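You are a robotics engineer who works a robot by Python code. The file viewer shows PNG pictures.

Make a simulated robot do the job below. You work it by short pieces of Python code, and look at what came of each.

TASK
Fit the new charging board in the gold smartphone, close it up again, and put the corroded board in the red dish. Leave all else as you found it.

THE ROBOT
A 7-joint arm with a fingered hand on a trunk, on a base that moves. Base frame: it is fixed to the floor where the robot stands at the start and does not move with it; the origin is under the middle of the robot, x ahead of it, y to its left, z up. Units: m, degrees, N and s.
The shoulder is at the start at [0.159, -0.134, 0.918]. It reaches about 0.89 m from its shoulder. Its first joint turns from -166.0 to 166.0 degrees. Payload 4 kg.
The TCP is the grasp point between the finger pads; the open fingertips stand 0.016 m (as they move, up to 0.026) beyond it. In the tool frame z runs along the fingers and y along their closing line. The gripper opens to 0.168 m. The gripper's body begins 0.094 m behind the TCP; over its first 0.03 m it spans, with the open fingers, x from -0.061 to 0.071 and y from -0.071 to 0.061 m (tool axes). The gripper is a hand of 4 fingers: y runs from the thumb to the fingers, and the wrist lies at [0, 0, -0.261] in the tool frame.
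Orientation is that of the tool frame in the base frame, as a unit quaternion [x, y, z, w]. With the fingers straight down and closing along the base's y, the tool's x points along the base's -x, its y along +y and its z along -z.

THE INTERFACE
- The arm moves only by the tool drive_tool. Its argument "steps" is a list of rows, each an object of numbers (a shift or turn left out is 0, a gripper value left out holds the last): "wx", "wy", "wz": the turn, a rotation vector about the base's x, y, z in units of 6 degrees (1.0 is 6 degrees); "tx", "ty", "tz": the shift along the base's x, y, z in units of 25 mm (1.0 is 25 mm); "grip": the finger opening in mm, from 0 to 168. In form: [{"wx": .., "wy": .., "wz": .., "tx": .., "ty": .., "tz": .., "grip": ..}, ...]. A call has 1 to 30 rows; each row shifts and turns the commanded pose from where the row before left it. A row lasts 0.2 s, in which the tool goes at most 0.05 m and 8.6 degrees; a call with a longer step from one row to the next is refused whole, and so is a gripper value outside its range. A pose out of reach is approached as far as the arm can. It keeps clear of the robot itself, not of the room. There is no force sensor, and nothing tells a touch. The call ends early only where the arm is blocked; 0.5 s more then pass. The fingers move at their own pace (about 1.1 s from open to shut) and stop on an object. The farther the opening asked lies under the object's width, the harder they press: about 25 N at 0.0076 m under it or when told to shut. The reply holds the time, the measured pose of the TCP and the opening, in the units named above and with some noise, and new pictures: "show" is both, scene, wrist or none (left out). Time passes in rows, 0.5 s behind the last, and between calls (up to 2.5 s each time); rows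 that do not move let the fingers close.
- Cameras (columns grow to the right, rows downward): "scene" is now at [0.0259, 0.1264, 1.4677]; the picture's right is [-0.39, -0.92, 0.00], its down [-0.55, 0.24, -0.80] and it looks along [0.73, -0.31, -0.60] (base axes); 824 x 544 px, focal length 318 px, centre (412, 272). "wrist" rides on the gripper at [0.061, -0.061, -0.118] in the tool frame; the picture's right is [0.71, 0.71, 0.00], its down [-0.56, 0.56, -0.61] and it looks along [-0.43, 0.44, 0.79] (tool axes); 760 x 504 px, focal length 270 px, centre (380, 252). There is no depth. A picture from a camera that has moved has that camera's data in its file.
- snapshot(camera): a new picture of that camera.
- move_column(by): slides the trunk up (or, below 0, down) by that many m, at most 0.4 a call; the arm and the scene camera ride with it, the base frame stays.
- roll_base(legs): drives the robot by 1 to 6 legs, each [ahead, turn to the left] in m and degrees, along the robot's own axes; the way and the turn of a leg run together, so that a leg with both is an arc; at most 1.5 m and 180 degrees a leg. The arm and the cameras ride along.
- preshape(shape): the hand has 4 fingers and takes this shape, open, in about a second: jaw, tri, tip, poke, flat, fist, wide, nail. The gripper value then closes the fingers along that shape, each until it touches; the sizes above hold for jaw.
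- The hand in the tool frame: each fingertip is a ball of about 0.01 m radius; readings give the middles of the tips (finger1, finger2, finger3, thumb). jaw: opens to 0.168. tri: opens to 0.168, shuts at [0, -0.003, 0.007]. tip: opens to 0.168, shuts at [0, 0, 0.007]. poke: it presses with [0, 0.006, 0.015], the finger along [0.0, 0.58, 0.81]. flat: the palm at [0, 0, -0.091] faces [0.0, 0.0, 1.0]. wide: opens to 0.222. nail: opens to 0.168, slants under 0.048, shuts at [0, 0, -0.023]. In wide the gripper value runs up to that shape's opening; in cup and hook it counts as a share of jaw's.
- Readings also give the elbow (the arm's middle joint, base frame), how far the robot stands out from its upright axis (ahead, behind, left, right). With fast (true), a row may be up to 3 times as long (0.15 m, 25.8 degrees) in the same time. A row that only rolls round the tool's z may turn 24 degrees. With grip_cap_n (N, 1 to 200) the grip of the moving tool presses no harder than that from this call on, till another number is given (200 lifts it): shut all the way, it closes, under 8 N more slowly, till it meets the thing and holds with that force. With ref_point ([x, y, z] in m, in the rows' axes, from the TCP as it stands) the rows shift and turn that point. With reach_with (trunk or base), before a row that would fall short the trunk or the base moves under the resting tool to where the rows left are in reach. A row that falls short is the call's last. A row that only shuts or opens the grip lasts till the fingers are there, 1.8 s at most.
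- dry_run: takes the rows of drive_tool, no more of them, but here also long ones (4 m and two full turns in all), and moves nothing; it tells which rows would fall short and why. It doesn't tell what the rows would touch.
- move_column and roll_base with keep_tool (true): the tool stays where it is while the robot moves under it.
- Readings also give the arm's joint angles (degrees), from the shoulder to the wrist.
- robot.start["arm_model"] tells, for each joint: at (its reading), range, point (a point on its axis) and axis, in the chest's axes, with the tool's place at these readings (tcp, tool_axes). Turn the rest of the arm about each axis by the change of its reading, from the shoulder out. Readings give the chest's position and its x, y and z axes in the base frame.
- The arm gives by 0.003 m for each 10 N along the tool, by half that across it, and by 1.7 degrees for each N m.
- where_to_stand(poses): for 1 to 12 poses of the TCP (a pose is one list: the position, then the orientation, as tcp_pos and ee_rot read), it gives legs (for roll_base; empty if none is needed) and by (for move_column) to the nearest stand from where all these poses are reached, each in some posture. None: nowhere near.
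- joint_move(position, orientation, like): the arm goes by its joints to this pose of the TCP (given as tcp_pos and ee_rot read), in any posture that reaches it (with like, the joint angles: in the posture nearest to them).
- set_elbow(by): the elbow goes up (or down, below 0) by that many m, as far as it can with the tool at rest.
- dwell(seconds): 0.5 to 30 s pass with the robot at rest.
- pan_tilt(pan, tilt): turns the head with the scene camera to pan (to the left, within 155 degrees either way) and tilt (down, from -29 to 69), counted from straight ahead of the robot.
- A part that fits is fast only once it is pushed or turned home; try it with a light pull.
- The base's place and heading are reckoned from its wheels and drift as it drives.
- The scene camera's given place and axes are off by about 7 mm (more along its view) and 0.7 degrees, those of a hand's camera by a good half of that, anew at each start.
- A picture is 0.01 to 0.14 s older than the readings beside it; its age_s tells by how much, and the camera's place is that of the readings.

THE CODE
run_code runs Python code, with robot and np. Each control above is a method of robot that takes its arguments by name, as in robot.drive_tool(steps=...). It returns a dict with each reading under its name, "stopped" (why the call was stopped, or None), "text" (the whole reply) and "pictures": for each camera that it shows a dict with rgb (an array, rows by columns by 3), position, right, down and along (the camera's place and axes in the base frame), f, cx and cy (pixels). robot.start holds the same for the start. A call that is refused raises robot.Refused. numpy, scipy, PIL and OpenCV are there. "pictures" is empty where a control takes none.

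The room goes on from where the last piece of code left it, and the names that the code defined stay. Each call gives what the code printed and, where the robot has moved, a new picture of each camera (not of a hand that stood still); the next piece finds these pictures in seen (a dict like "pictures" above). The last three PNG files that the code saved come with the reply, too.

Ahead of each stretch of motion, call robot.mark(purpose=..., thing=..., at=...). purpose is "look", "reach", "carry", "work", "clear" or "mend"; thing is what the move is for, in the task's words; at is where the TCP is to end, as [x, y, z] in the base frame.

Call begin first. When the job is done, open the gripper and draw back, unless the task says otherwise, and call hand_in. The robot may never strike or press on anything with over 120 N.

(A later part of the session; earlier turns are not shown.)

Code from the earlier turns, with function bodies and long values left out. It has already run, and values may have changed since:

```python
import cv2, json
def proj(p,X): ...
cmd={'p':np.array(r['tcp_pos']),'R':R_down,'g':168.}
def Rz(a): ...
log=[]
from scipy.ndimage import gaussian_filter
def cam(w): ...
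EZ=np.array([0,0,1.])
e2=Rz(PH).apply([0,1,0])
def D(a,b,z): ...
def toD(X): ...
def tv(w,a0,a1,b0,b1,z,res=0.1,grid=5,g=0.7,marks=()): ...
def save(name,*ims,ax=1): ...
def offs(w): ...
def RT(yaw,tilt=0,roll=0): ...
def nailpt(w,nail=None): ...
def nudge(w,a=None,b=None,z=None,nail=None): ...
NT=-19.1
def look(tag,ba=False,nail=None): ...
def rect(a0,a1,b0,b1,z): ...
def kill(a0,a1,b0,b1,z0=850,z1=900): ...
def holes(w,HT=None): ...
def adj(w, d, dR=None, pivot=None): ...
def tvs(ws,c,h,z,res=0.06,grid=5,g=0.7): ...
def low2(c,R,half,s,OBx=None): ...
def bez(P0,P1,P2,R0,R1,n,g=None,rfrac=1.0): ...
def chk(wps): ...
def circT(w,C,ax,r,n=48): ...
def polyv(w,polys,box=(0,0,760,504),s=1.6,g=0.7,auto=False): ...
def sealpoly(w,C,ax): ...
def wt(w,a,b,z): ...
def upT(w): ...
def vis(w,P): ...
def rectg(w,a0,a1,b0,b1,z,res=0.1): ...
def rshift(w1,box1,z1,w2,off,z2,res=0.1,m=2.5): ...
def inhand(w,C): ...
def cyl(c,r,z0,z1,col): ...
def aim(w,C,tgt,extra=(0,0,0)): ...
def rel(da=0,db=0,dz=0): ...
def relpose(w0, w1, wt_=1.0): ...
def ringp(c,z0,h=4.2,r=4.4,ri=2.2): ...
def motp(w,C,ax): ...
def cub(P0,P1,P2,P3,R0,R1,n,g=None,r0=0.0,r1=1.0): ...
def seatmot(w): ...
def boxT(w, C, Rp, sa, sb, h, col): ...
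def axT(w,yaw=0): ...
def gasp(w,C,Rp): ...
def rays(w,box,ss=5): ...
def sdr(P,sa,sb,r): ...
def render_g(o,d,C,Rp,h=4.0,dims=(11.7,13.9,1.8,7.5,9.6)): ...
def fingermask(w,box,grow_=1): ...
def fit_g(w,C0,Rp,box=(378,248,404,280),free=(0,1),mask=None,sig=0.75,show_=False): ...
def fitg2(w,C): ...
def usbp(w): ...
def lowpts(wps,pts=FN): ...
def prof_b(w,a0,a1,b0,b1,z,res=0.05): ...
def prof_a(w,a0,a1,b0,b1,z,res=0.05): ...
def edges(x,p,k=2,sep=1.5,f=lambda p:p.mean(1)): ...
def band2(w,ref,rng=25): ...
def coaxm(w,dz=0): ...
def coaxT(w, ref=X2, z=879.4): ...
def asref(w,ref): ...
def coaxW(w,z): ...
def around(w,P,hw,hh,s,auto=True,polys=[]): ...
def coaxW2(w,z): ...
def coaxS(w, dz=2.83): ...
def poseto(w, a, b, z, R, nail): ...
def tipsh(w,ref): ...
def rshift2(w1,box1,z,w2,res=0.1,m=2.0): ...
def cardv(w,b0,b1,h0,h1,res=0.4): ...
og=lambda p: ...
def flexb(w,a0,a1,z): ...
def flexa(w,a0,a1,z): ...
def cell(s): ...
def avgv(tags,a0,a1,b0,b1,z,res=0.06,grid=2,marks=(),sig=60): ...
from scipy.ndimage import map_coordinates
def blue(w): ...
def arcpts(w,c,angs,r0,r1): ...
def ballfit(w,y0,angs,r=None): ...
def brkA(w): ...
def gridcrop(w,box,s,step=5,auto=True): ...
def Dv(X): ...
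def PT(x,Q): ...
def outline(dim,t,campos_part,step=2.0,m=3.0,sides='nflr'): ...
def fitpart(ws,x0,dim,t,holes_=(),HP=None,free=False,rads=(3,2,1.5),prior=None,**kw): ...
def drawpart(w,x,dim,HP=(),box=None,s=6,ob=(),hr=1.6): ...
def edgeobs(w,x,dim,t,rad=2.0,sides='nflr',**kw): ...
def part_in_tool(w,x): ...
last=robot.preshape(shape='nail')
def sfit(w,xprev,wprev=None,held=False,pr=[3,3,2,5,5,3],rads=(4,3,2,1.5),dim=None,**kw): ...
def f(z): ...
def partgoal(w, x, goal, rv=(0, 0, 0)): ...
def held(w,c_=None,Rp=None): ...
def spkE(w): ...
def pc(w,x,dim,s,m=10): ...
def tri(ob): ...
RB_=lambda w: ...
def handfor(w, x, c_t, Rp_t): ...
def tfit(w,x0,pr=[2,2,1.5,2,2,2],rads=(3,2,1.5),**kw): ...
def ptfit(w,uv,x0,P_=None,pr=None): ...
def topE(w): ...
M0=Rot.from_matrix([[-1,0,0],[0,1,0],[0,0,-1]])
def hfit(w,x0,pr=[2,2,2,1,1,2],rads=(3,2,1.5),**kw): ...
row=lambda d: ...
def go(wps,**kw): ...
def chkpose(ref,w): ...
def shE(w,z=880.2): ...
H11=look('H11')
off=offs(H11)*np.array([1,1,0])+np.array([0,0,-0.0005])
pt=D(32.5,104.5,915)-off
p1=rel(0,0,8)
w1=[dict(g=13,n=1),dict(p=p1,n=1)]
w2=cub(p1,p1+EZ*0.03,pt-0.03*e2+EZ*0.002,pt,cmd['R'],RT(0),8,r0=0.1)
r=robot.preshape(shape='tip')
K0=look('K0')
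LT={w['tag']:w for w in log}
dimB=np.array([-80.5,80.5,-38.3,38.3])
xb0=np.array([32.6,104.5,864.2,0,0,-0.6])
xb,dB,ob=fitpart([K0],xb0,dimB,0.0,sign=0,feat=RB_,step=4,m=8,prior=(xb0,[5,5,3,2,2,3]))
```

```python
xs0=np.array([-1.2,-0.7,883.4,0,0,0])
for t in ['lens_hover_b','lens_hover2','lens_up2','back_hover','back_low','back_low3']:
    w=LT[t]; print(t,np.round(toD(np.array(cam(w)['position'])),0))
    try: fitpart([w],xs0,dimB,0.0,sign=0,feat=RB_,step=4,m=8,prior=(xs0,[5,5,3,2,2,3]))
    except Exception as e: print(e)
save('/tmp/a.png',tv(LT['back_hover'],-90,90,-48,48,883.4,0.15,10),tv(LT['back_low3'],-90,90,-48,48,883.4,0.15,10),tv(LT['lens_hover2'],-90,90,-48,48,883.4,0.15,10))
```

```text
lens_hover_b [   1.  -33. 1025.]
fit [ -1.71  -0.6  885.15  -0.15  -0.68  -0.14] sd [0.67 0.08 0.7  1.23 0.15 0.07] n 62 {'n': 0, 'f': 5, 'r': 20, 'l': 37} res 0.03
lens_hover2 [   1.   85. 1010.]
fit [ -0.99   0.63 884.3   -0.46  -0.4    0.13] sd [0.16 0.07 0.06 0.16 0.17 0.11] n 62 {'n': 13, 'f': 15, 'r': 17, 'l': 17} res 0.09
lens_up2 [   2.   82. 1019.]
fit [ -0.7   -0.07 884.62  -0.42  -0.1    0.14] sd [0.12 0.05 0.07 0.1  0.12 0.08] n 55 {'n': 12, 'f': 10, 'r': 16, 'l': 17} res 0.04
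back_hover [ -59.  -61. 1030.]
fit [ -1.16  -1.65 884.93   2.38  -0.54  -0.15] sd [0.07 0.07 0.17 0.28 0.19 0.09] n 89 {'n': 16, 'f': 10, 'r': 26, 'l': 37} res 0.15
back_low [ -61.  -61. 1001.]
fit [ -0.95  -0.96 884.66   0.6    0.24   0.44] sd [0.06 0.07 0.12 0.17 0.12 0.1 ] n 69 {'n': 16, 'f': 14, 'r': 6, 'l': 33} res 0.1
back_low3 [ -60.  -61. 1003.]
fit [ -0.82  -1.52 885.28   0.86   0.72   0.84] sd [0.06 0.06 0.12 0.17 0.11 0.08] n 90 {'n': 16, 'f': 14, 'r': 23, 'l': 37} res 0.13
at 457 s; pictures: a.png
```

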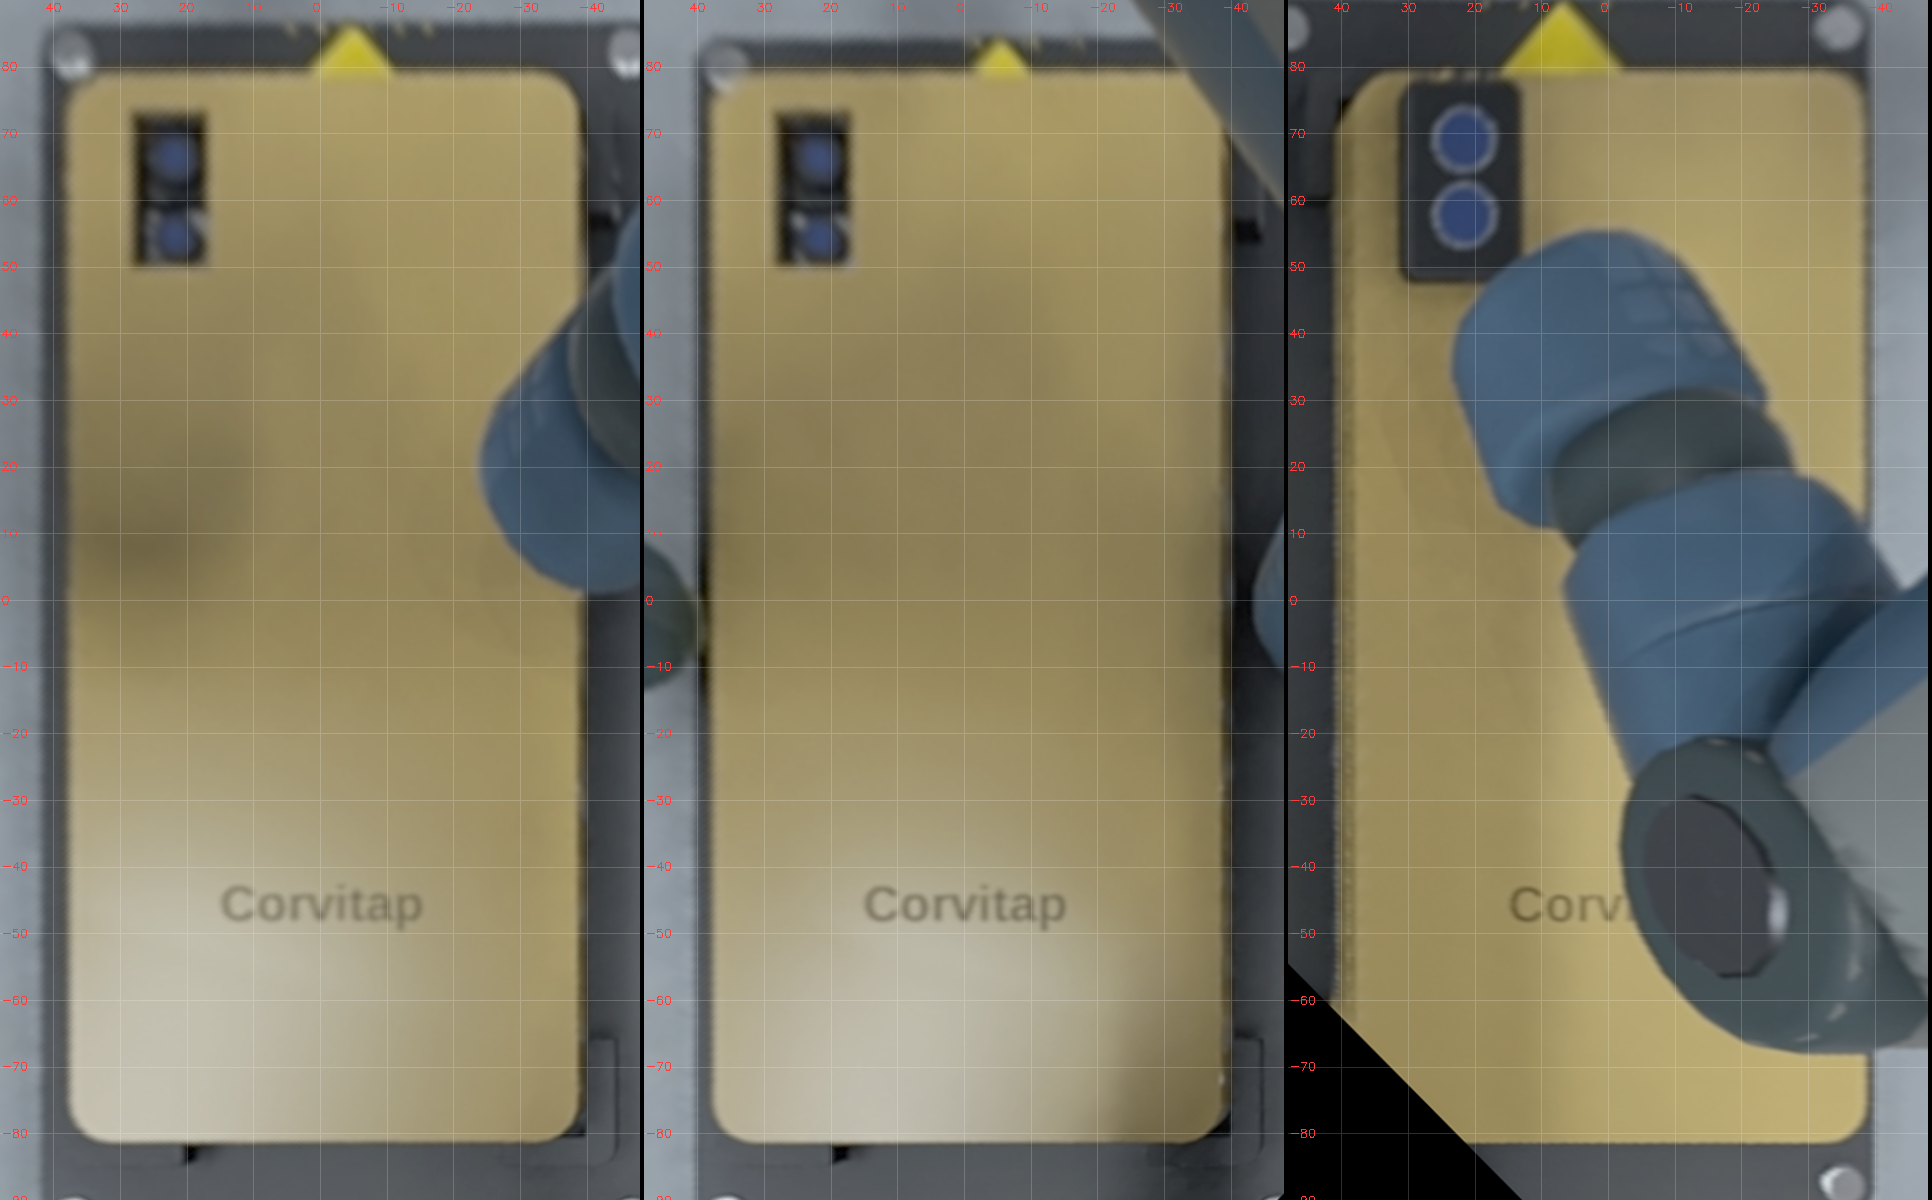

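```python
RmB=lambda w:w['rgb'][...,0].astype(float)-w['rgb'][...,2]
sd_={'lens_hover_b':'nflr','lens_hover2':'nfr','lens_up2':'nfr','back_hover':'nfl','back_low':'nfl','back_low3':'nfl','lens_d1':'nfr'}
ws=[LT[t] for t in sd_]
xs,dS,ob=fitpart(ws,xs0,dimB,0.0,sign=0,feat=RmB,step=4,m=8,free=True,prior=(xs0,[0.01,0.01,3,2,2,3]),sides=sd_,thr=3)
for t in sd_: fitpart([LT[t]],xs,dS,0.0,sign=0,feat=RmB,step=4,m=8,prior=(xs,[5,5,0.3,0.1,0.1,3]),sides=sd_,thr=3)
print('mat')
for t in ['K0','H11','H9','H3','U7','U5']:
    try: fitpart([LT[t]],xb,dS,3.6,sign=0,feat=RmB,step=4,m=8,prior=(xb,[5,5,3,0.3,0.3,3]),thr=3)
    except Exception as e: print(t,e)
```

```text
fit [ -1.2   -0.7  883.4   -0.02   0.07   0.13 -80.2   80.72 -37.96  38.67] sd [0.01 0.01 0.06 0.08 0.04 0.03 0.03 0.08 0.04 0.06] n 386 {'n': 77, 'f': 90, 'r': 74, 'l': 145} res 0.11
fit [ -1.14  -0.65 883.27  -0.02   0.04   0.04] sd [0.13 0.03 0.1  0.1  0.09 0.05] n 63 {'n': 0, 'f': 5, 'r': 21, 'l': 37} res 0.04
fit [ -1.1   -0.75 883.42  -0.02   0.09   0.03] sd [0.09 0.11 0.07 0.09 0.08 0.08] n 46 {'n': 13, 'f': 16, 'r': 17, 'l': 0} res 0.03
fit [ -1.16  -0.8  883.64  -0.04   0.04   0.03] sd [0.09 0.11 0.08 0.1  0.09 0.08] n 38 {'n': 12, 'f': 10, 'r': 16, 'l': 0} res 0.02
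fit [ -1.13  -0.82 883.47   0.01   0.25   0.21] sd [0.06 0.15 0.19 0.1  0.17 0.1 ] n 68 {'n': 16, 'f': 15, 'r': 0, 'l': 37} res 0.1
fit [ -1.2   -0.69 883.41   0.     0.11   0.23] sd [0.04 0.12 0.11 0.09 0.08 0.07] n 65 {'n': 16, 'f': 15, 'r': 0, 'l': 34} res 0.09
fit [ -1.21  -0.73 883.48   0.01   0.13   0.25] sd [0.06 0.13 0.14 0.1  0.11 0.09] n 68 {'n': 16, 'f': 15, 'r': 0, 'l': 37} res 0.1
fit [ -1.05  -0.41 883.18  -0.04   0.08   0.04] sd [0.11 0.1  0.06 0.1  0.09 0.1 ] n 41 {'n': 7, 'f': 14, 'r': 20, 'l': 0} res 0.06
mat
fit [ 32.45 104.67 863.97  -1.05   0.18  -0.5 ] sd [0.07 0.04 0.18 0.23 0.15 0.06] n 106 {'n': 16, 'f': 16, 'r': 37, 'l': 37} res 0.09
fit [ 32.76 104.05 864.1    0.22   0.14  -0.22] sd [0.2  1.   0.41 0.24 0.21 0.38] n 48 {'n': 10, 'f': 16, 'r': 0, 'l': 22} res 0.02
fit [ 32.84 104.1  864.08   0.25   0.12  -0.27] sd [0.18 0.93 0.38 0.24 0.19 0.34] n 48 {'n': 10, 'f': 16, 'r': 0, 'l': 22} res 0.03
fit [ 32.67 102.64 863.48   0.24   0.07  -0.45] sd [5.   0.4  0.5  0.3  0.34 0.3 ] n 32 {'n': 0, 'f': 0, 'r': 17, 'l': 15} res 0.1
fit [ 33.14 104.6  864.6    0.22   0.68  -0.46] sd [0.46 0.04 0.45 0.3  0.31 0.04] n 33 {'n': 0, 'f': 1, 'r': 29, 'l': 3} res 0.09
fit [ 33.07 104.58 864.24   0.22   0.49  -0.46] sd [0.21 0.04 0.48 0.3  0.37 0.05] n 36 {'n': 0, 'f': 2, 'r': 29, 'l': 5} res 0.07
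at 457 s; pictures: none, as the robot has not moved
```

```python
dimB=np.array([-80.46,80.46,-38.31,38.31]); XS=np.array([-0.94,-0.35,883.4,0,0,0.08])
ws=[LT[t] for t in ['K0','H11','H9','H3','H2','H1','U7','U5','U0']]
for t_ in(1,1.8,2.6,3.6):
    xb_,_,ob=fitpart(ws,[32.8,104.6,864.3,0,0,-0.45],dimB,t_,sign=0,feat=RmB,step=4,m=8,thr=3)
print([(w['tag'],np.round(toD(cam(w)['position'])).tolist()) for w in ws])
save('/tmp/a.png',pc(LT['H3'],xb_,dimB,4),pc(LT['U7'],xb_,dimB,4))
```

```text
fit [ 32.57 104.7  864.42  -0.38   0.07  -0.51] sd [0.04 0.01 0.02 0.04 0.03 0.02] n 471 {'n': 33, 'f': 60, 'r': 223, 'l': 155} res 0.2
fit [ 32.64 104.79 864.42  -0.53   0.03  -0.49] sd [0.04 0.01 0.02 0.04 0.03 0.02] n 435 {'n': 34, 'f': 60, 'r': 212, 'l': 129} res 0.18
fit [ 32.7  104.86 864.4   -0.6    0.1   -0.47] sd [0.04 0.01 0.02 0.04 0.03 0.02] n 372 {'n': 34, 'f': 60, 'r': 182, 'l': 96} res 0.12
fit [ 32.74 104.94 864.42  -0.69   0.13  -0.47] sd [0.05 0.01 0.02 0.04 0.03 0.02] n 357 {'n': 35, 'f': 60, 'r': 169, 'l': 93} res 0.11
[('K0', [-26.0, 45.0, 1029.0]), ('H11', [-68.0, -68.0, 974.0]), ('H9', [-68.0, -68.0, 973.0]), ('H3', [186.0, 196.0, 968.0]), ('H2', [186.0, 195.0, 969.0]), ('H1', [184.0, 199.0, 972.0]), ('U7', [-5.0, 58.0, 981.0]), ('U5', [-3.0, 58.0, 981.0]), ('U0', [-17.0, 136.0, 972.0])]
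at 457 s; pictures: none, as the robot has not moved
```

```python
xb=np.array([32.75,104.9,864.4,0,0,-0.47])
RK=RT(-0.47)
tg=poseto(K0,32.75,104.5,868.5,RK,NT)
p0=cmd['p'].copy()
mid=p0+(tg['p']-p0)*0.33
wps=[dict(p=p0+(tg['p']-p0)*0.08,R=tg['R'],g=130,n=1),dict(p=p0+(tg['p']-p0)*0.16,g=95,n=1),dict(p=p0+(tg['p']-p0)*0.25,g=70,n=1),dict(p=mid,g=62,n=1),dict(p=p0+(tg['p']-p0)*0.6,n=1),dict(p=p0+(tg['p']-p0)*0.87,n=1),dict(p=tg['p'],n=1)]
go(wps)
K1=look('K1')
x1,_,ob=fitpart([K1],xb,dimB,3.2,sign=0,feat=RmB,step=4,m=8,prior=(xb,[5,5,0.3,0.3,0.3,3]),thr=3)
print(part_in_tool(K1,x1)[0])
```

```text
t 458.4 stopped None tcp [0.5736, 0.0896, 0.8861] err mm [-0.1  2.8 -2.4] rot err [-0.39 -0.23  0.24] open 0.0622 tips [0.0006, 0.0423, 0.0071] [0.0002, -0.0407, 0.0065] q [7.8, -25.9, 12.8, 104.1, 0.6, 62.7, -86.7]
K1 n 31 33 sd [0.07 0.07 0.15] nail [ 32.87 104.38 867.96] p-cmd [-0.64  2.43 -1.48] R-cmd [-0.36 -0.1   0.12]
fit [ 32.51 105.03 864.15  -0.73   0.    -0.54] sd [0.06 0.04 0.13 0.18 0.12 0.06] n 95 {'n': 16, 'f': 16, 'r': 26, 'l': 37} res 0.1
[ 0.3748  0.668  22.9028]
at 458 s; pictures: scene, wrist
```

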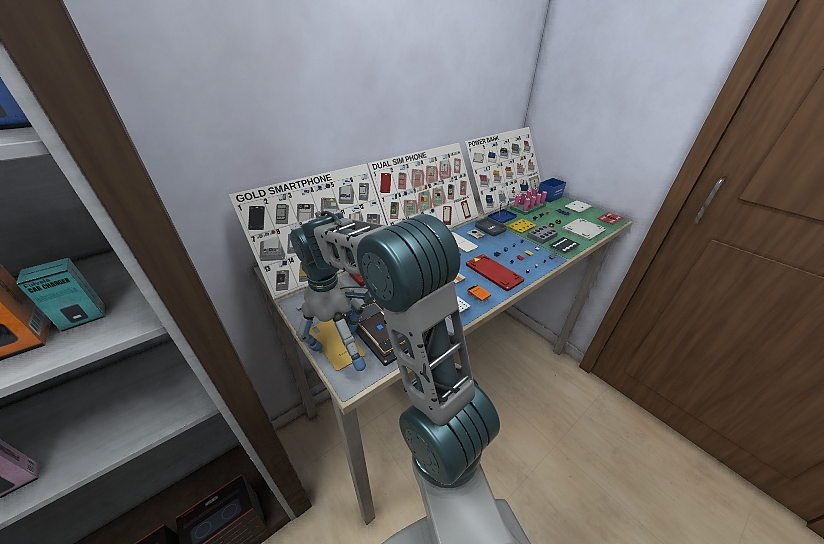

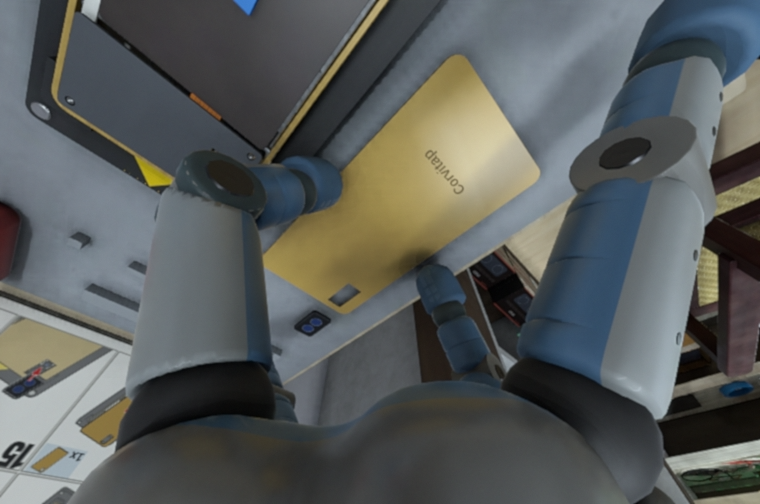

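```python
go([dict(p=nudge(K1,32.65,104.4,862.1,NT),n=2),dict(n=1)])
K2=look('K2')
if abs(nailpt(K2,NT)[2]-862.0)<0.7:
    go([dict(g=57.5,n=1),dict(g=51.3,n=1),dict(n=3)])
    K3=look('K3')
    x3,_,ob=fitpart([K3],xb,dimB,3.2,sign=0,feat=RmB,step=4,m=8,prior=(xb,[5,5,0.5,0.5,0.5,3]),thr=3)
    print(part_in_tool(K3,x3)[0],last['fingertips'])
```

```text
t 459.2 stopped None tcp [0.5736, 0.0884, 0.8809] err mm [ 0.1  1.6 -1.8] rot err [-0.39 -0.23  0.24] open 0.0629 tips [-0.0006, 0.0396, 0.0069] [0.0004, -0.0399, 0.0062] q [7.9, -25.9, 13.3, 104.8, 0.6, 61.7, -86.8]
K2 n 30 32 sd [0.07 0.06 0.16] nail [ 32.62 103.5  862.29] p-cmd [-0.45  1.56 -1.29] R-cmd [-0.35 -0.12  0.12]
t 460.9 stopped None tcp [0.5736, 0.0881, 0.8809] err mm [ 0.1  1.3 -1.8] rot err [-0.27 -0.22  0.12] open 0.0592 tips [-0.0003, 0.0364, 0.0064] [0.0001, -0.0366, 0.0051] q [8.0, -25.9, 13.2, 104.8, 0.6, 61.7, -86.8]
K3 n 29 31 sd [0.2  0.15 0.28] nail [ 32.62 103.11 862.22] p-cmd [-0.35  1.16 -1.36] R-cmd [-0.31 -0.16  0.13]
fit [ 32.53 103.14 864.12  -1.    -0.07  -0.57] sd [0.07 0.04 0.14 0.2  0.13 0.06] n 86 {'n': 16, 'f': 15, 'r': 24, 'l': 31} res 0.1
[ 0.0847  0.0253 17.1981] [[0.0997, -0.0001, 0.0041], [-0.0003, 0.0364, 0.0064], [-0.1, -0.0003, 0.0034], [0.0001, -0.0366, 0.0051]]
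at 461 s; pictures: scene, wrist
```

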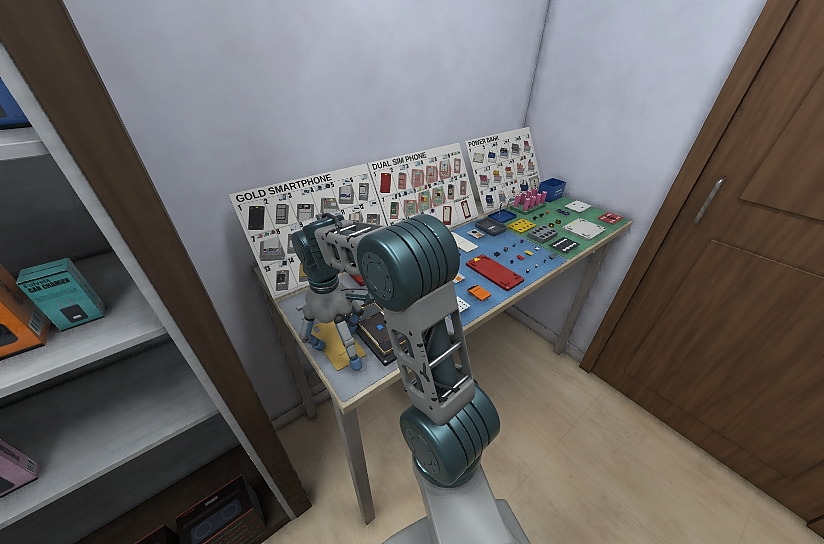

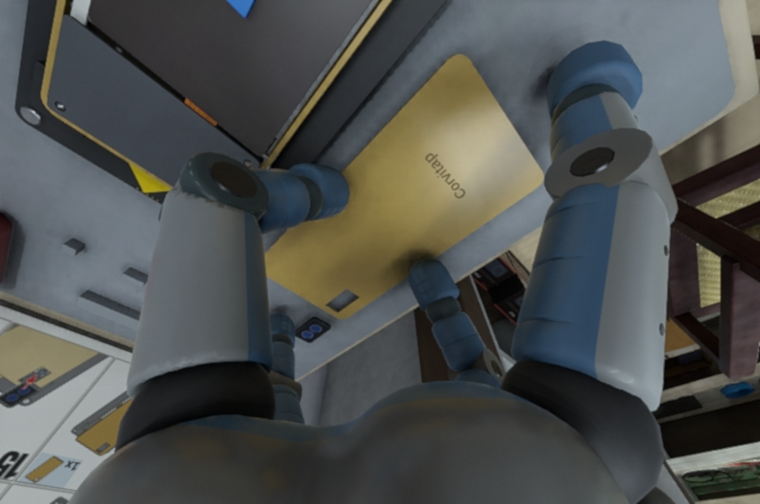

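```python
print(kill(-55,120,60,150,862.5,870))
robot.mark(purpose='carry',thing='gold back cover of the smartphone',at=np.round(D(-0.94,-0.35,900.4),4).tolist())
go([dict(p=rel(0,0,3),n=1),dict(p=rel(0,0,8),n=1),dict(p=rel(0,0,16),n=1),dict(p=rel(0,0,24),n=1)],grip_cap_n=10)
K4=look('K4')
cB,RpB=part_in_tool(K3,x3)
xp=held(K4,cB,RpB)
x4,_,ob=fitpart([K4],xp,dimB,3.2,sign=0,feat=RmB,step=4,m=8,prior=(xp,[5,5,2,2,2,3]),thr=3,rads=(5,3,2,1.5))
print(np.round(xp,2),part_in_tool(K4,x4)[0],last['fingertips'])
save('/tmp/a.png',drawpart(K4,x4,dimB,s=4,ob=ob))
```

```text
23
t 462.3 stopped None tcp [0.5737, 0.0898, 0.9051] err mm [ 0.2  3.  -1.6] rot err [0.02 0.16 0.01] open 0.0582 tips [-0.0003, 0.0364, 0.0064] [-0.0001, -0.0363, 0.0053] q [7.5, -25.2, 11.9, 101.3, 0.0, 66.9, -86.5]
K4 n 36 36 sd [0.16 0.13 0.29] nail [ 33.47 104.76 887.84] p-cmd [0.16 2.93 0.26] R-cmd [-0.15  0.18  0.1 ]
fit [ 33.51 105.09 889.52  -1.16   0.42  -0.49] sd [0.08 0.06 0.16 0.23 0.15 0.09] n 85 {'n': 16, 'f': 13, 'r': 24, 'l': 32} res 0.12
[ 33.39 104.79 889.74  -0.77   0.22  -0.6 ] [-0.0273  0.3276 17.4202] [[0.0973, 0.0004, 0.0051], [-0.0003, 0.0364, 0.0064], [-0.0973, -0.0002, 0.0047], [-0.0001, -0.0363, 0.0053]]
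at 462 s; pictures: scene, wrist, a.png
```

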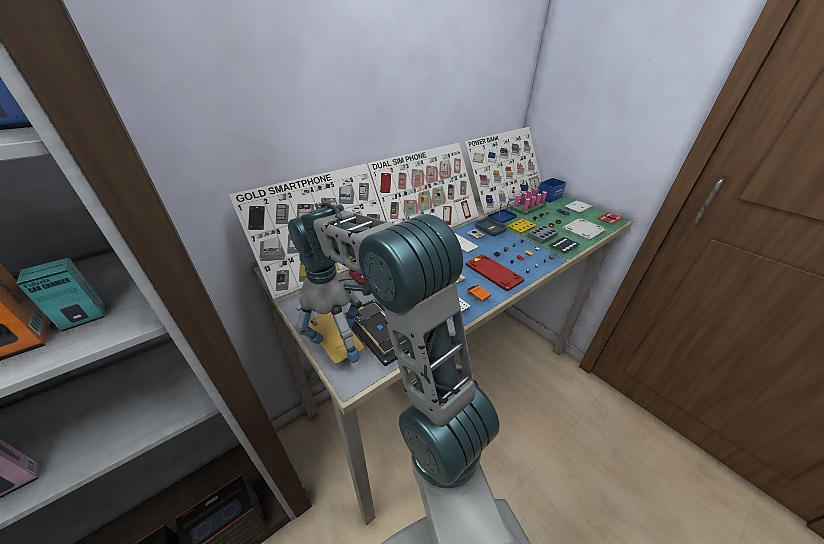

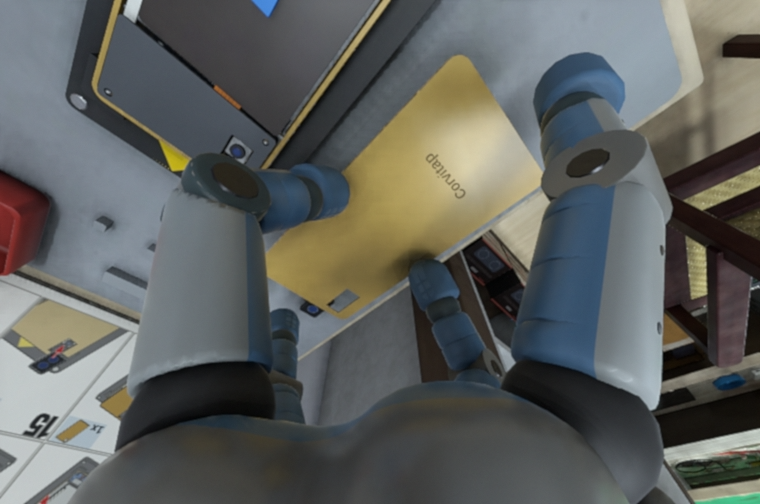

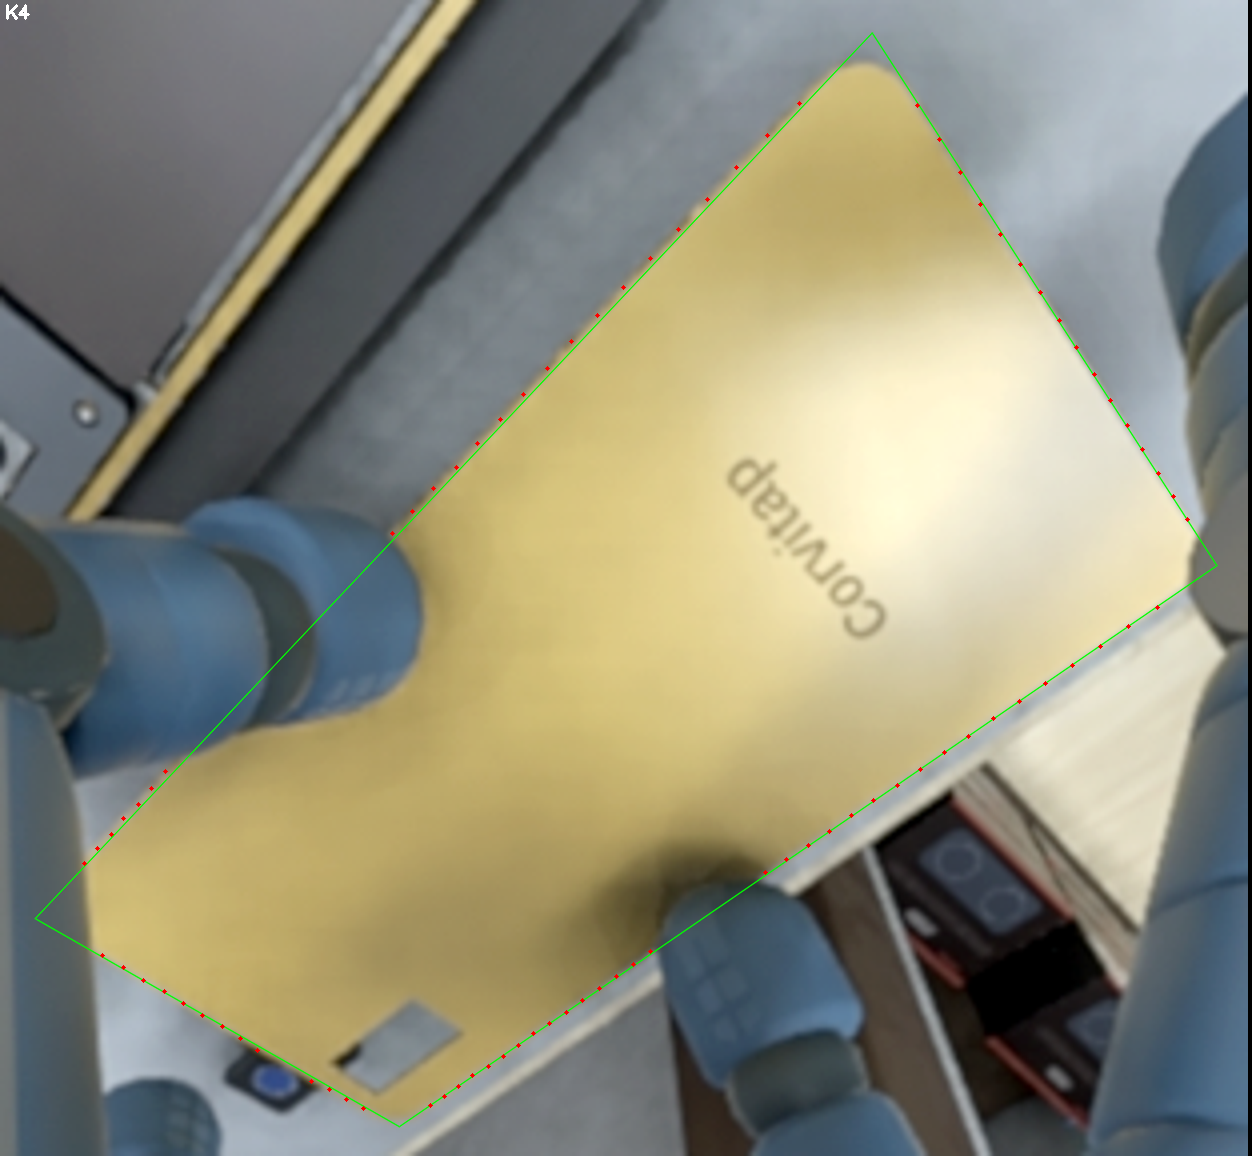

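```python
x3f,_,ob=fitpart([K3],xb,dimB,2.6,sign=0,feat=RmB,step=4,m=8,prior=(np.r_[xb[:2],864.4,0,0,-0.5],[5,5,0.2,0.05,0.05,3]),thr=3)
cB,RpB=part_in_tool(K3,x3f); x4h=held(K4,cB,RpB); print(np.round(x4h,2),cB)
tg=partgoal(K4,x4h,(-0.94,-0.35,888.0),(0,0,0.08))
tg['p']=tg['p']+offs(K4)-np.array([-0.5,0.3,-1.0])/1e3
p0=cmd['p'].copy()
wps=cub(p0,p0+EZ*0.012-0.01*e2,tg['p']+EZ*0.014+0.004*e2,tg['p'],cmd['R'],tg['R'],9)
print(chk(wps),[np.round(toD(w_['p']),1).tolist() for w_ in wps])
go(wps)
K5=look('K5'); print(np.round(held(K5,cB,RpB),2))
save('/tmp/a.png',tv(K5,-90,90,-48,48,held(K5,cB,RpB)[2],0.15,10),tv(LT['back_low3'],-90,90,-48,48,883.4,0.15,10))
```

```text
fit [ 32.55 103.03 864.2   -0.92  -0.01  -0.55] sd [0.05 0.04 0.1  0.14 0.05 0.04] n 86 {'n': 16, 'f': 15, 'r': 24, 'l': 31} res 0.1
[ 33.41 104.68 889.82  -0.68   0.28  -0.58] [ 0.0659 -0.0887 17.114 ]
9 max step 20.1 0.1 every row is in reach
None [[32.0, 98.1, 909.4], [29.6, 89.5, 912.2], [25.3, 75.6, 914.6], [19.3, 57.9, 915.9], [12.7, 38.8, 916.0], [6.8, 21.7, 914.7], [2.4, 8.9, 912.3], [0.1, 1.7, 909.2], [-0.5, -0.9, 906.1]]
t 464.4 stopped None tcp [0.5674, -0.0205, 0.9051] err mm [-0.4  0.6 -1. ] rot err [-0.24  0.21 -0.08] open 0.0579 tips [-0.0003, 0.0364, 0.0064] [-0.0001, -0.0363, 0.0053] q [18.4, -22.9, 8.6, 105.8, -1.5, 65.4, -98.8]
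K5 n 26 30 sd [0.11 0.11 0.25] nail [ -0.42   0.71 886.51] p-cmd [-0.31  1.34 -0.5 ] R-cmd [-0.18  0.19 -0.04]
[ -0.49   0.6  888.5   -0.02   0.01  -0.07]
at 464 s; pictures: scene, wrist, a.png
```

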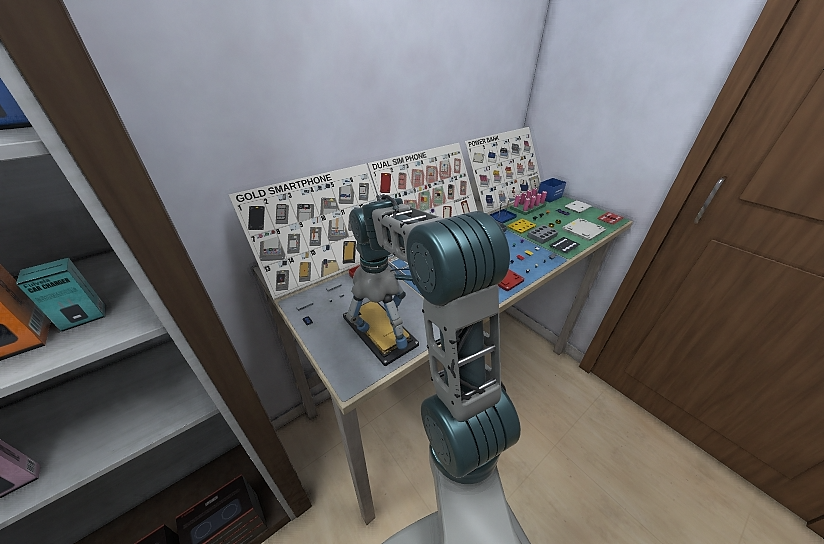

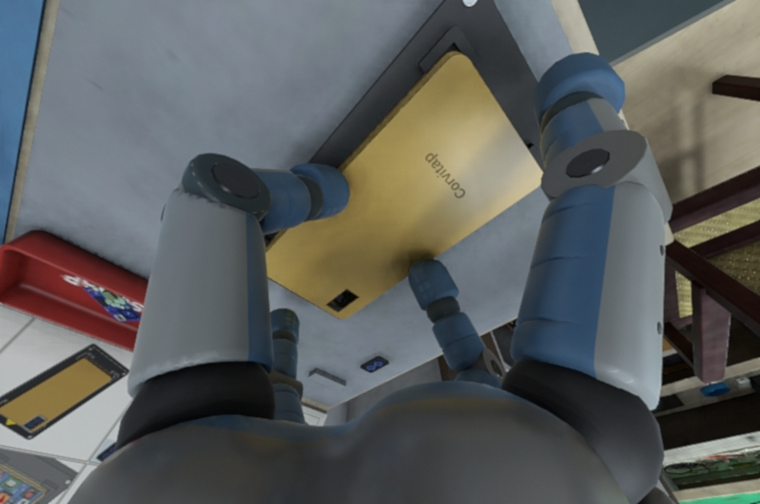

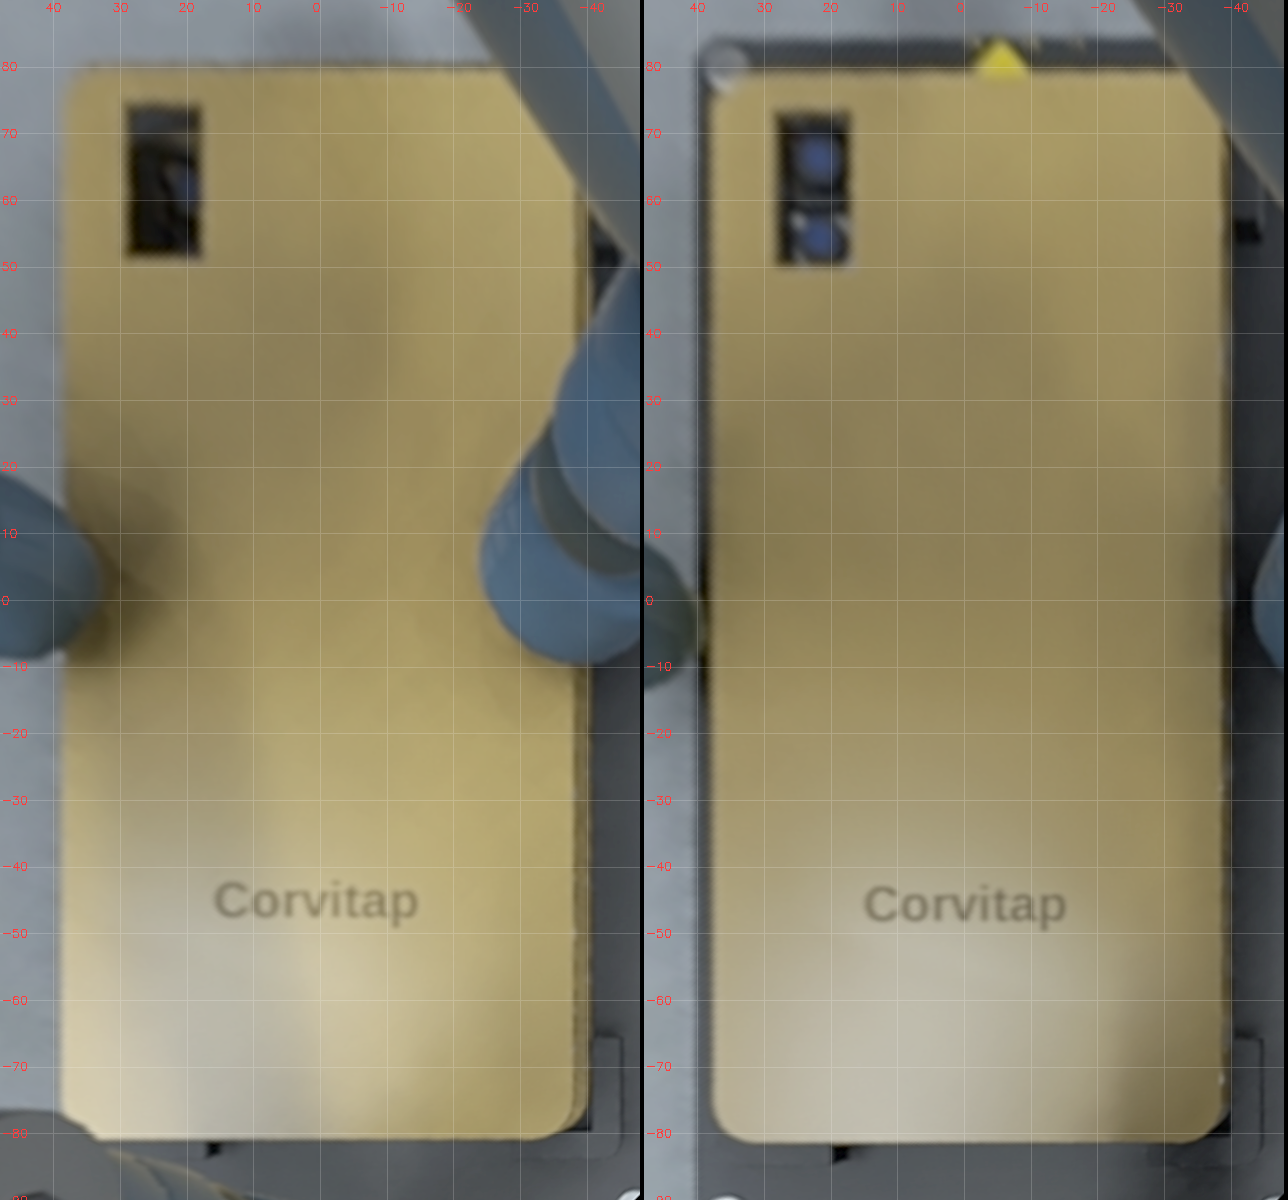

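```python
def ppatch(w,x,box,res=0.1,feat=None,z=0):
    A,B=np.meshgrid(np.arange(box[0],box[1],res),np.arange(box[2],box[3],res),indexing='ij')
    uv=proj(cam(w),Dv(PT(x,np.c_[A.ravel(),B.ravel(),np.full(A.size,z)])))
    G=w['rgb'].astype(float).mean(2) if feat is None else feat(w)
    return map_coordinates(G,[uv[:,1]-.5,uv[:,0]-.5],order=3).reshape(A.shape)
def pshift(w0,x0,w,x,box,res=0.1,rng=2.0,hp=20,feat=None):
    f=lambda P:(lambda L:(gaussian_filter(L,2)-gaussian_filter(L,hp)).astype(np.float32))(np.log(np.maximum(P,1)+10))
    big=(box[0]-rng,box[1]+rng,box[2]-rng,box[3]+rng); k=int(round(rng/res))
    T=f(ppatch(w0,x0,big,res,feat))[k:-k,k:-k]; S=f(ppatch(w,x,big,res,feat))
    c=cv2.matchTemplate(S,T,cv2.TM_CCOEFF_NORMED); i,j=np.unravel_index(c.argmax(),c.shape)
    def sub(v,i): return 0 if i in(0,len(v)-1) else 0.5*(v[i-1]-v[i+1])/(v[i-1]-2*v[i]+v[i+1])
    return np.array([(i+sub(c[:,j],i)-k)*res,(j+sub(c[i],j)-k)*res,c.max()])
LOGO=[(-48.5,-40.5,0,16),(-48.5,-40.5,-16,0)]
def pedge(w,x,ax,lo,hi,c0,c1,feat=None,sg=0):
    P=ppatch(w,x,(lo,hi,c0,c1) if ax==0 else (c0,c1,lo,hi),0.05,feat).mean(1-ax)
    g=np.gradient(gaussian_filter(P,4)); g=abs(g) if sg==0 else g*sg; g[:6]=0; g[-6:]=0
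    return round(lo+0.05*g.argmax(),2)
def bfeat(w,x):
    o={}
    o['near']=[pedge(w,x,0,-82.5,-78.5,c,c+12,RmB,1) for c in(-28,-6,12)]
    o['far']=[pedge(w,x,0,77.5,83.5,c,c+12,RmB,-1) for c in(-24,-6,14)]
    o['left']=[pedge(w,x,1,35.5,41,c,c+20,RmB,-1) for c in(-70,-40,25,50)]
    o['right']=[pedge(w,x,1,-39.2,-36.5,c,c+14,None,1) for c in(-66,-45,-28,44)]
    o['win']=[pedge(w,x,0,48,54,20,27,RmB,-1),pedge(w,x,0,71,77,20,27,RmB,1),pedge(w,x,1,15,20,55,71,RmB,-1),pedge(w,x,1,26,32,55,71,RmB,1)]
    return o
R3=LT['back_low3']
for t in['back_low3','back_low','back_hover']: print(t,bfeat(LT[t],XS),[np.round(pshift(R3,XS,LT[t],XS,b),2).tolist() for b in LOGO])
for w in(K3,K4,K5):
    x=held(w,cB,RpB); print(w['tag'],bfeat(w,x),[np.round(pshift(R3,XS,w,x,b),2).tolist() for b in LOGO])
```

```text
back_low3 {'near': [np.float64(-80.4), np.float64(-80.55), np.float64(-80.7)], 'far': [np.float64(80.3), np.float64(82.9), np.float64(80.3)], 'left': [np.float64(38.25), np.float64(38.3), np.float64(38.3), np.float64(38.4)], 'right': [np.float64(-38.1), np.float64(-38.1), np.float64(-38.2), np.float64(-38.2)], 'win': [np.float64(51.5), np.float64(74.15), np.float64(17.45), np.float64(28.55)]} [[-0.0, 0.0, 1.0], [-0.0, -0.0, 1.0]]
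back_low {'near': [np.float64(-80.4), np.float64(-80.5), np.float64(-80.6)], 'far': [np.float64(80.3), np.float64(81.95), np.float64(80.2)], 'left': [np.float64(38.3), np.float64(38.25), np.float64(38.45), np.float64(38.3)], 'right': [np.float64(-38.15), np.float64(-38.15), np.float64(-38.05), np.float64(-38.25)], 'win': [np.float64(51.15), np.float64(74.05), np.float64(17.35), np.float64(28.35)]} [[0.02, -0.0, 1.0], [0.02, 0.0, 1.0]]
back_hover {'near': [np.float64(-80.35), np.float64(-80.4), np.float64(-80.6)], 'far': [np.float64(80.3), np.float64(82.9), np.float64(80.25)], 'left': [np.float64(38.4), np.float64(38.3), np.float64(38.2), np.float64(38.3)], 'right': [np.float64(-38.15), np.float64(-38.15), np.float64(-38.2), np.float64(-38.25)], 'win': [np.float64(51.25), np.float64(74.1), np.float64(17.35), np.float64(28.4)]} [[0.06, -0.11, 0.99], [0.05, -0.08, 0.99]]
K3 {'near': [np.float64(-80.3), np.float64(-80.5), np.float64(-80.6)], 'far': [np.float64(80.35), np.float64(80.55), np.float64(80.85)], 'left': [np.float64(38.3), np.float64(38.25), np.float64(38.2), np.float64(38.25)], 'right': [np.float64(-38.5), np.float64(-38.55), np.float64(-38.5), np.float64(-38.6)], 'win': [np.float64(51.85), np.float64(75.2), np.float64(17.05), np.float64(28.7)]} [[0.15, -0.16, 0.99], [0.15, -0.34, 0.99]]
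K4 {'near': [np.float64(-80.2), np.float64(-80.45), np.float64(-80.4)], 'far': [np.float64(80.1), np.float64(80.5), np.float64(80.9)], 'left': [np.float64(38.35), np.float64(38.25), np.float64(38.1), np.float64(38.3)], 'right': [np.float64(-38.25), np.float64(-38.25), np.float64(-38.25), np.float64(-38.8)], 'win': [np.float64(51.4), np.float64(75.0), np.float64(17.35), np.float64(29.15)]} [[0.13, 0.04, 0.99], [0.12, -0.09, 0.99]]
K5 {'near': [np.float64(-80.35), np.float64(-80.5), np.float64(-80.65)], 'far': [np.float64(80.5), np.float64(80.6), np.float64(80.55)], 'left': [np.float64(38.3), np.float64(38.2), np.float64(38.05), np.float64(38.2)], 'right': [np.float64(-38.55), np.float64(-38.55), np.float64(-38.55), np.float64(-38.65)], 'win': [np.float64(52.05), np.float64(74.7), np.float64(17.45), np.float64(28.4)]} [[0.13, -0.25, 0.99], [0.12, -0.4, 0.99]]
at 464 s; pictures: none, as the robot has not moved
```

```python
x5=held(K5,cB,RpB)+np.array([0.1,-0.35,0,0.6,0,0]); print(bfeat(K5,x5),[np.round(pshift(R3,XS,K5,x5,b),2).tolist() for b in LOGO])
cB,RpB=part_in_tool(K5,x5)
tg=partgoal(K5,x5,(-0.9,-0.2,885.8),(0,0,0.08))
go([dict(p=tg['p'],R=tg['R'],n=2),dict(n=1)])
K6=look('K6'); x6=held(K6,cB,RpB); print(np.round(x6,2))
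fl=lambda o:{k:[float(v) for v in l] for k,l in o.items()}
print(fl(bfeat(K6,x6)),[np.round(pshift(R3,XS,K6,x6,b),2).tolist() for b in LOGO])
JB=(((-100,-88,-50,-38),871.5),((-90,-80,-48,-40),875),((-100,-88,-30,-10),871.5))
print([rshift2(R3,b,z,K6) for b,z in JB])
```

```text
{'near': [np.float64(-80.45), np.float64(-80.6), np.float64(-80.7)], 'far': [np.float64(80.6), np.float64(80.55), np.float64(80.2)], 'left': [np.float64(38.35), np.float64(38.25), np.float64(38.1), np.float64(38.25)], 'right': [np.float64(-38.1), np.float64(-38.15), np.float64(-38.15), np.float64(-38.25)], 'win': [np.float64(51.7), np.float64(74.35), np.float64(17.65), np.float64(28.55)]} [[0.02, 0.05, 0.99], [0.03, -0.02, 0.99]]
t 465.1 stopped None tcp [0.5675, -0.0203, 0.903] err mm [ 0.2  1.2 -0.4] rot err [ 0.03 -0.13 -0.23] open 0.0579 tips [-0.0003, 0.0364, 0.0064] [-0.0001, -0.0363, 0.0053] q [18.4, -23.3, 8.2, 106.8, -0.8, 64.3, -99.1]
K6 n 26 31 sd [0.11 0.1  0.26] nail [ -0.72   0.8  884.4 ] p-cmd [-0.36  1.83  0.09] R-cmd [ 0.11 -0.14 -0.23]
[ -0.71   0.35 886.39   0.2   -0.39  -0.1 ]
{'near': [-80.5, -80.6, -80.75], 'far': [81.0, 81.0, 80.8], 'left': [38.6, 38.5, 38.35, 38.35], 'right': [-38.1, -38.15, -38.1, -38.15], 'win': [51.6, 74.6, 17.7, 28.55]} [[0.02, 0.05, 0.99], [0.02, -0.01, 0.99]]
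[(-0.23, -0.34, 0.99), (-0.22, -0.13, 0.98), (-0.74, -0.7, 0.83)]
at 465 s; pictures: scene, wrist
```

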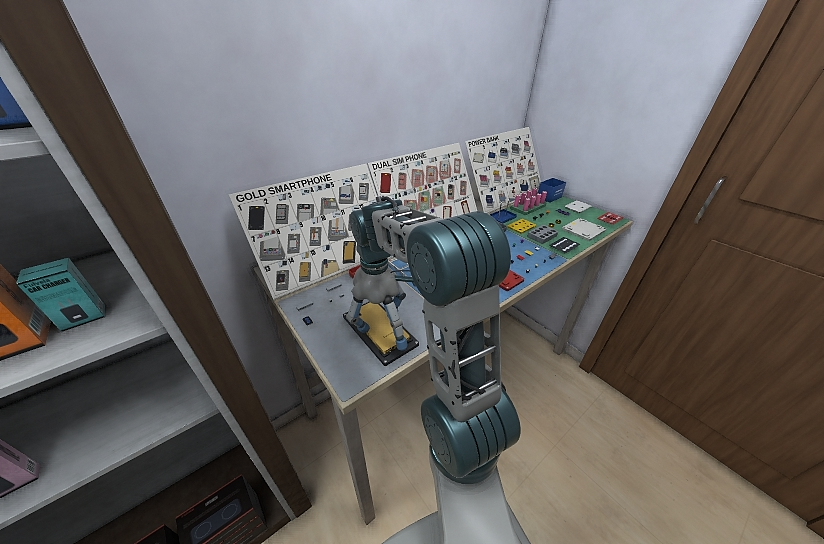

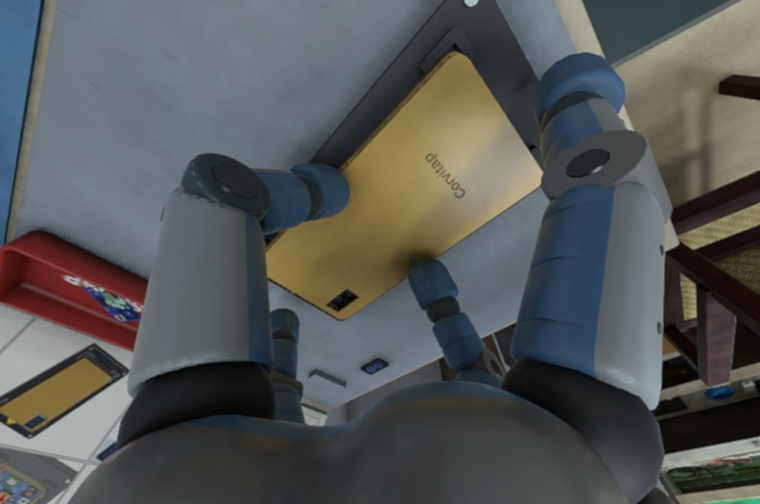

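```python
save('/tmp/a.png',tv(K6,-115,20,-62,45,873,0.12,5),tv(R3,-115,20,-62,45,873,0.12,5))
```

```text
at 465 s; pictures: a.png
```

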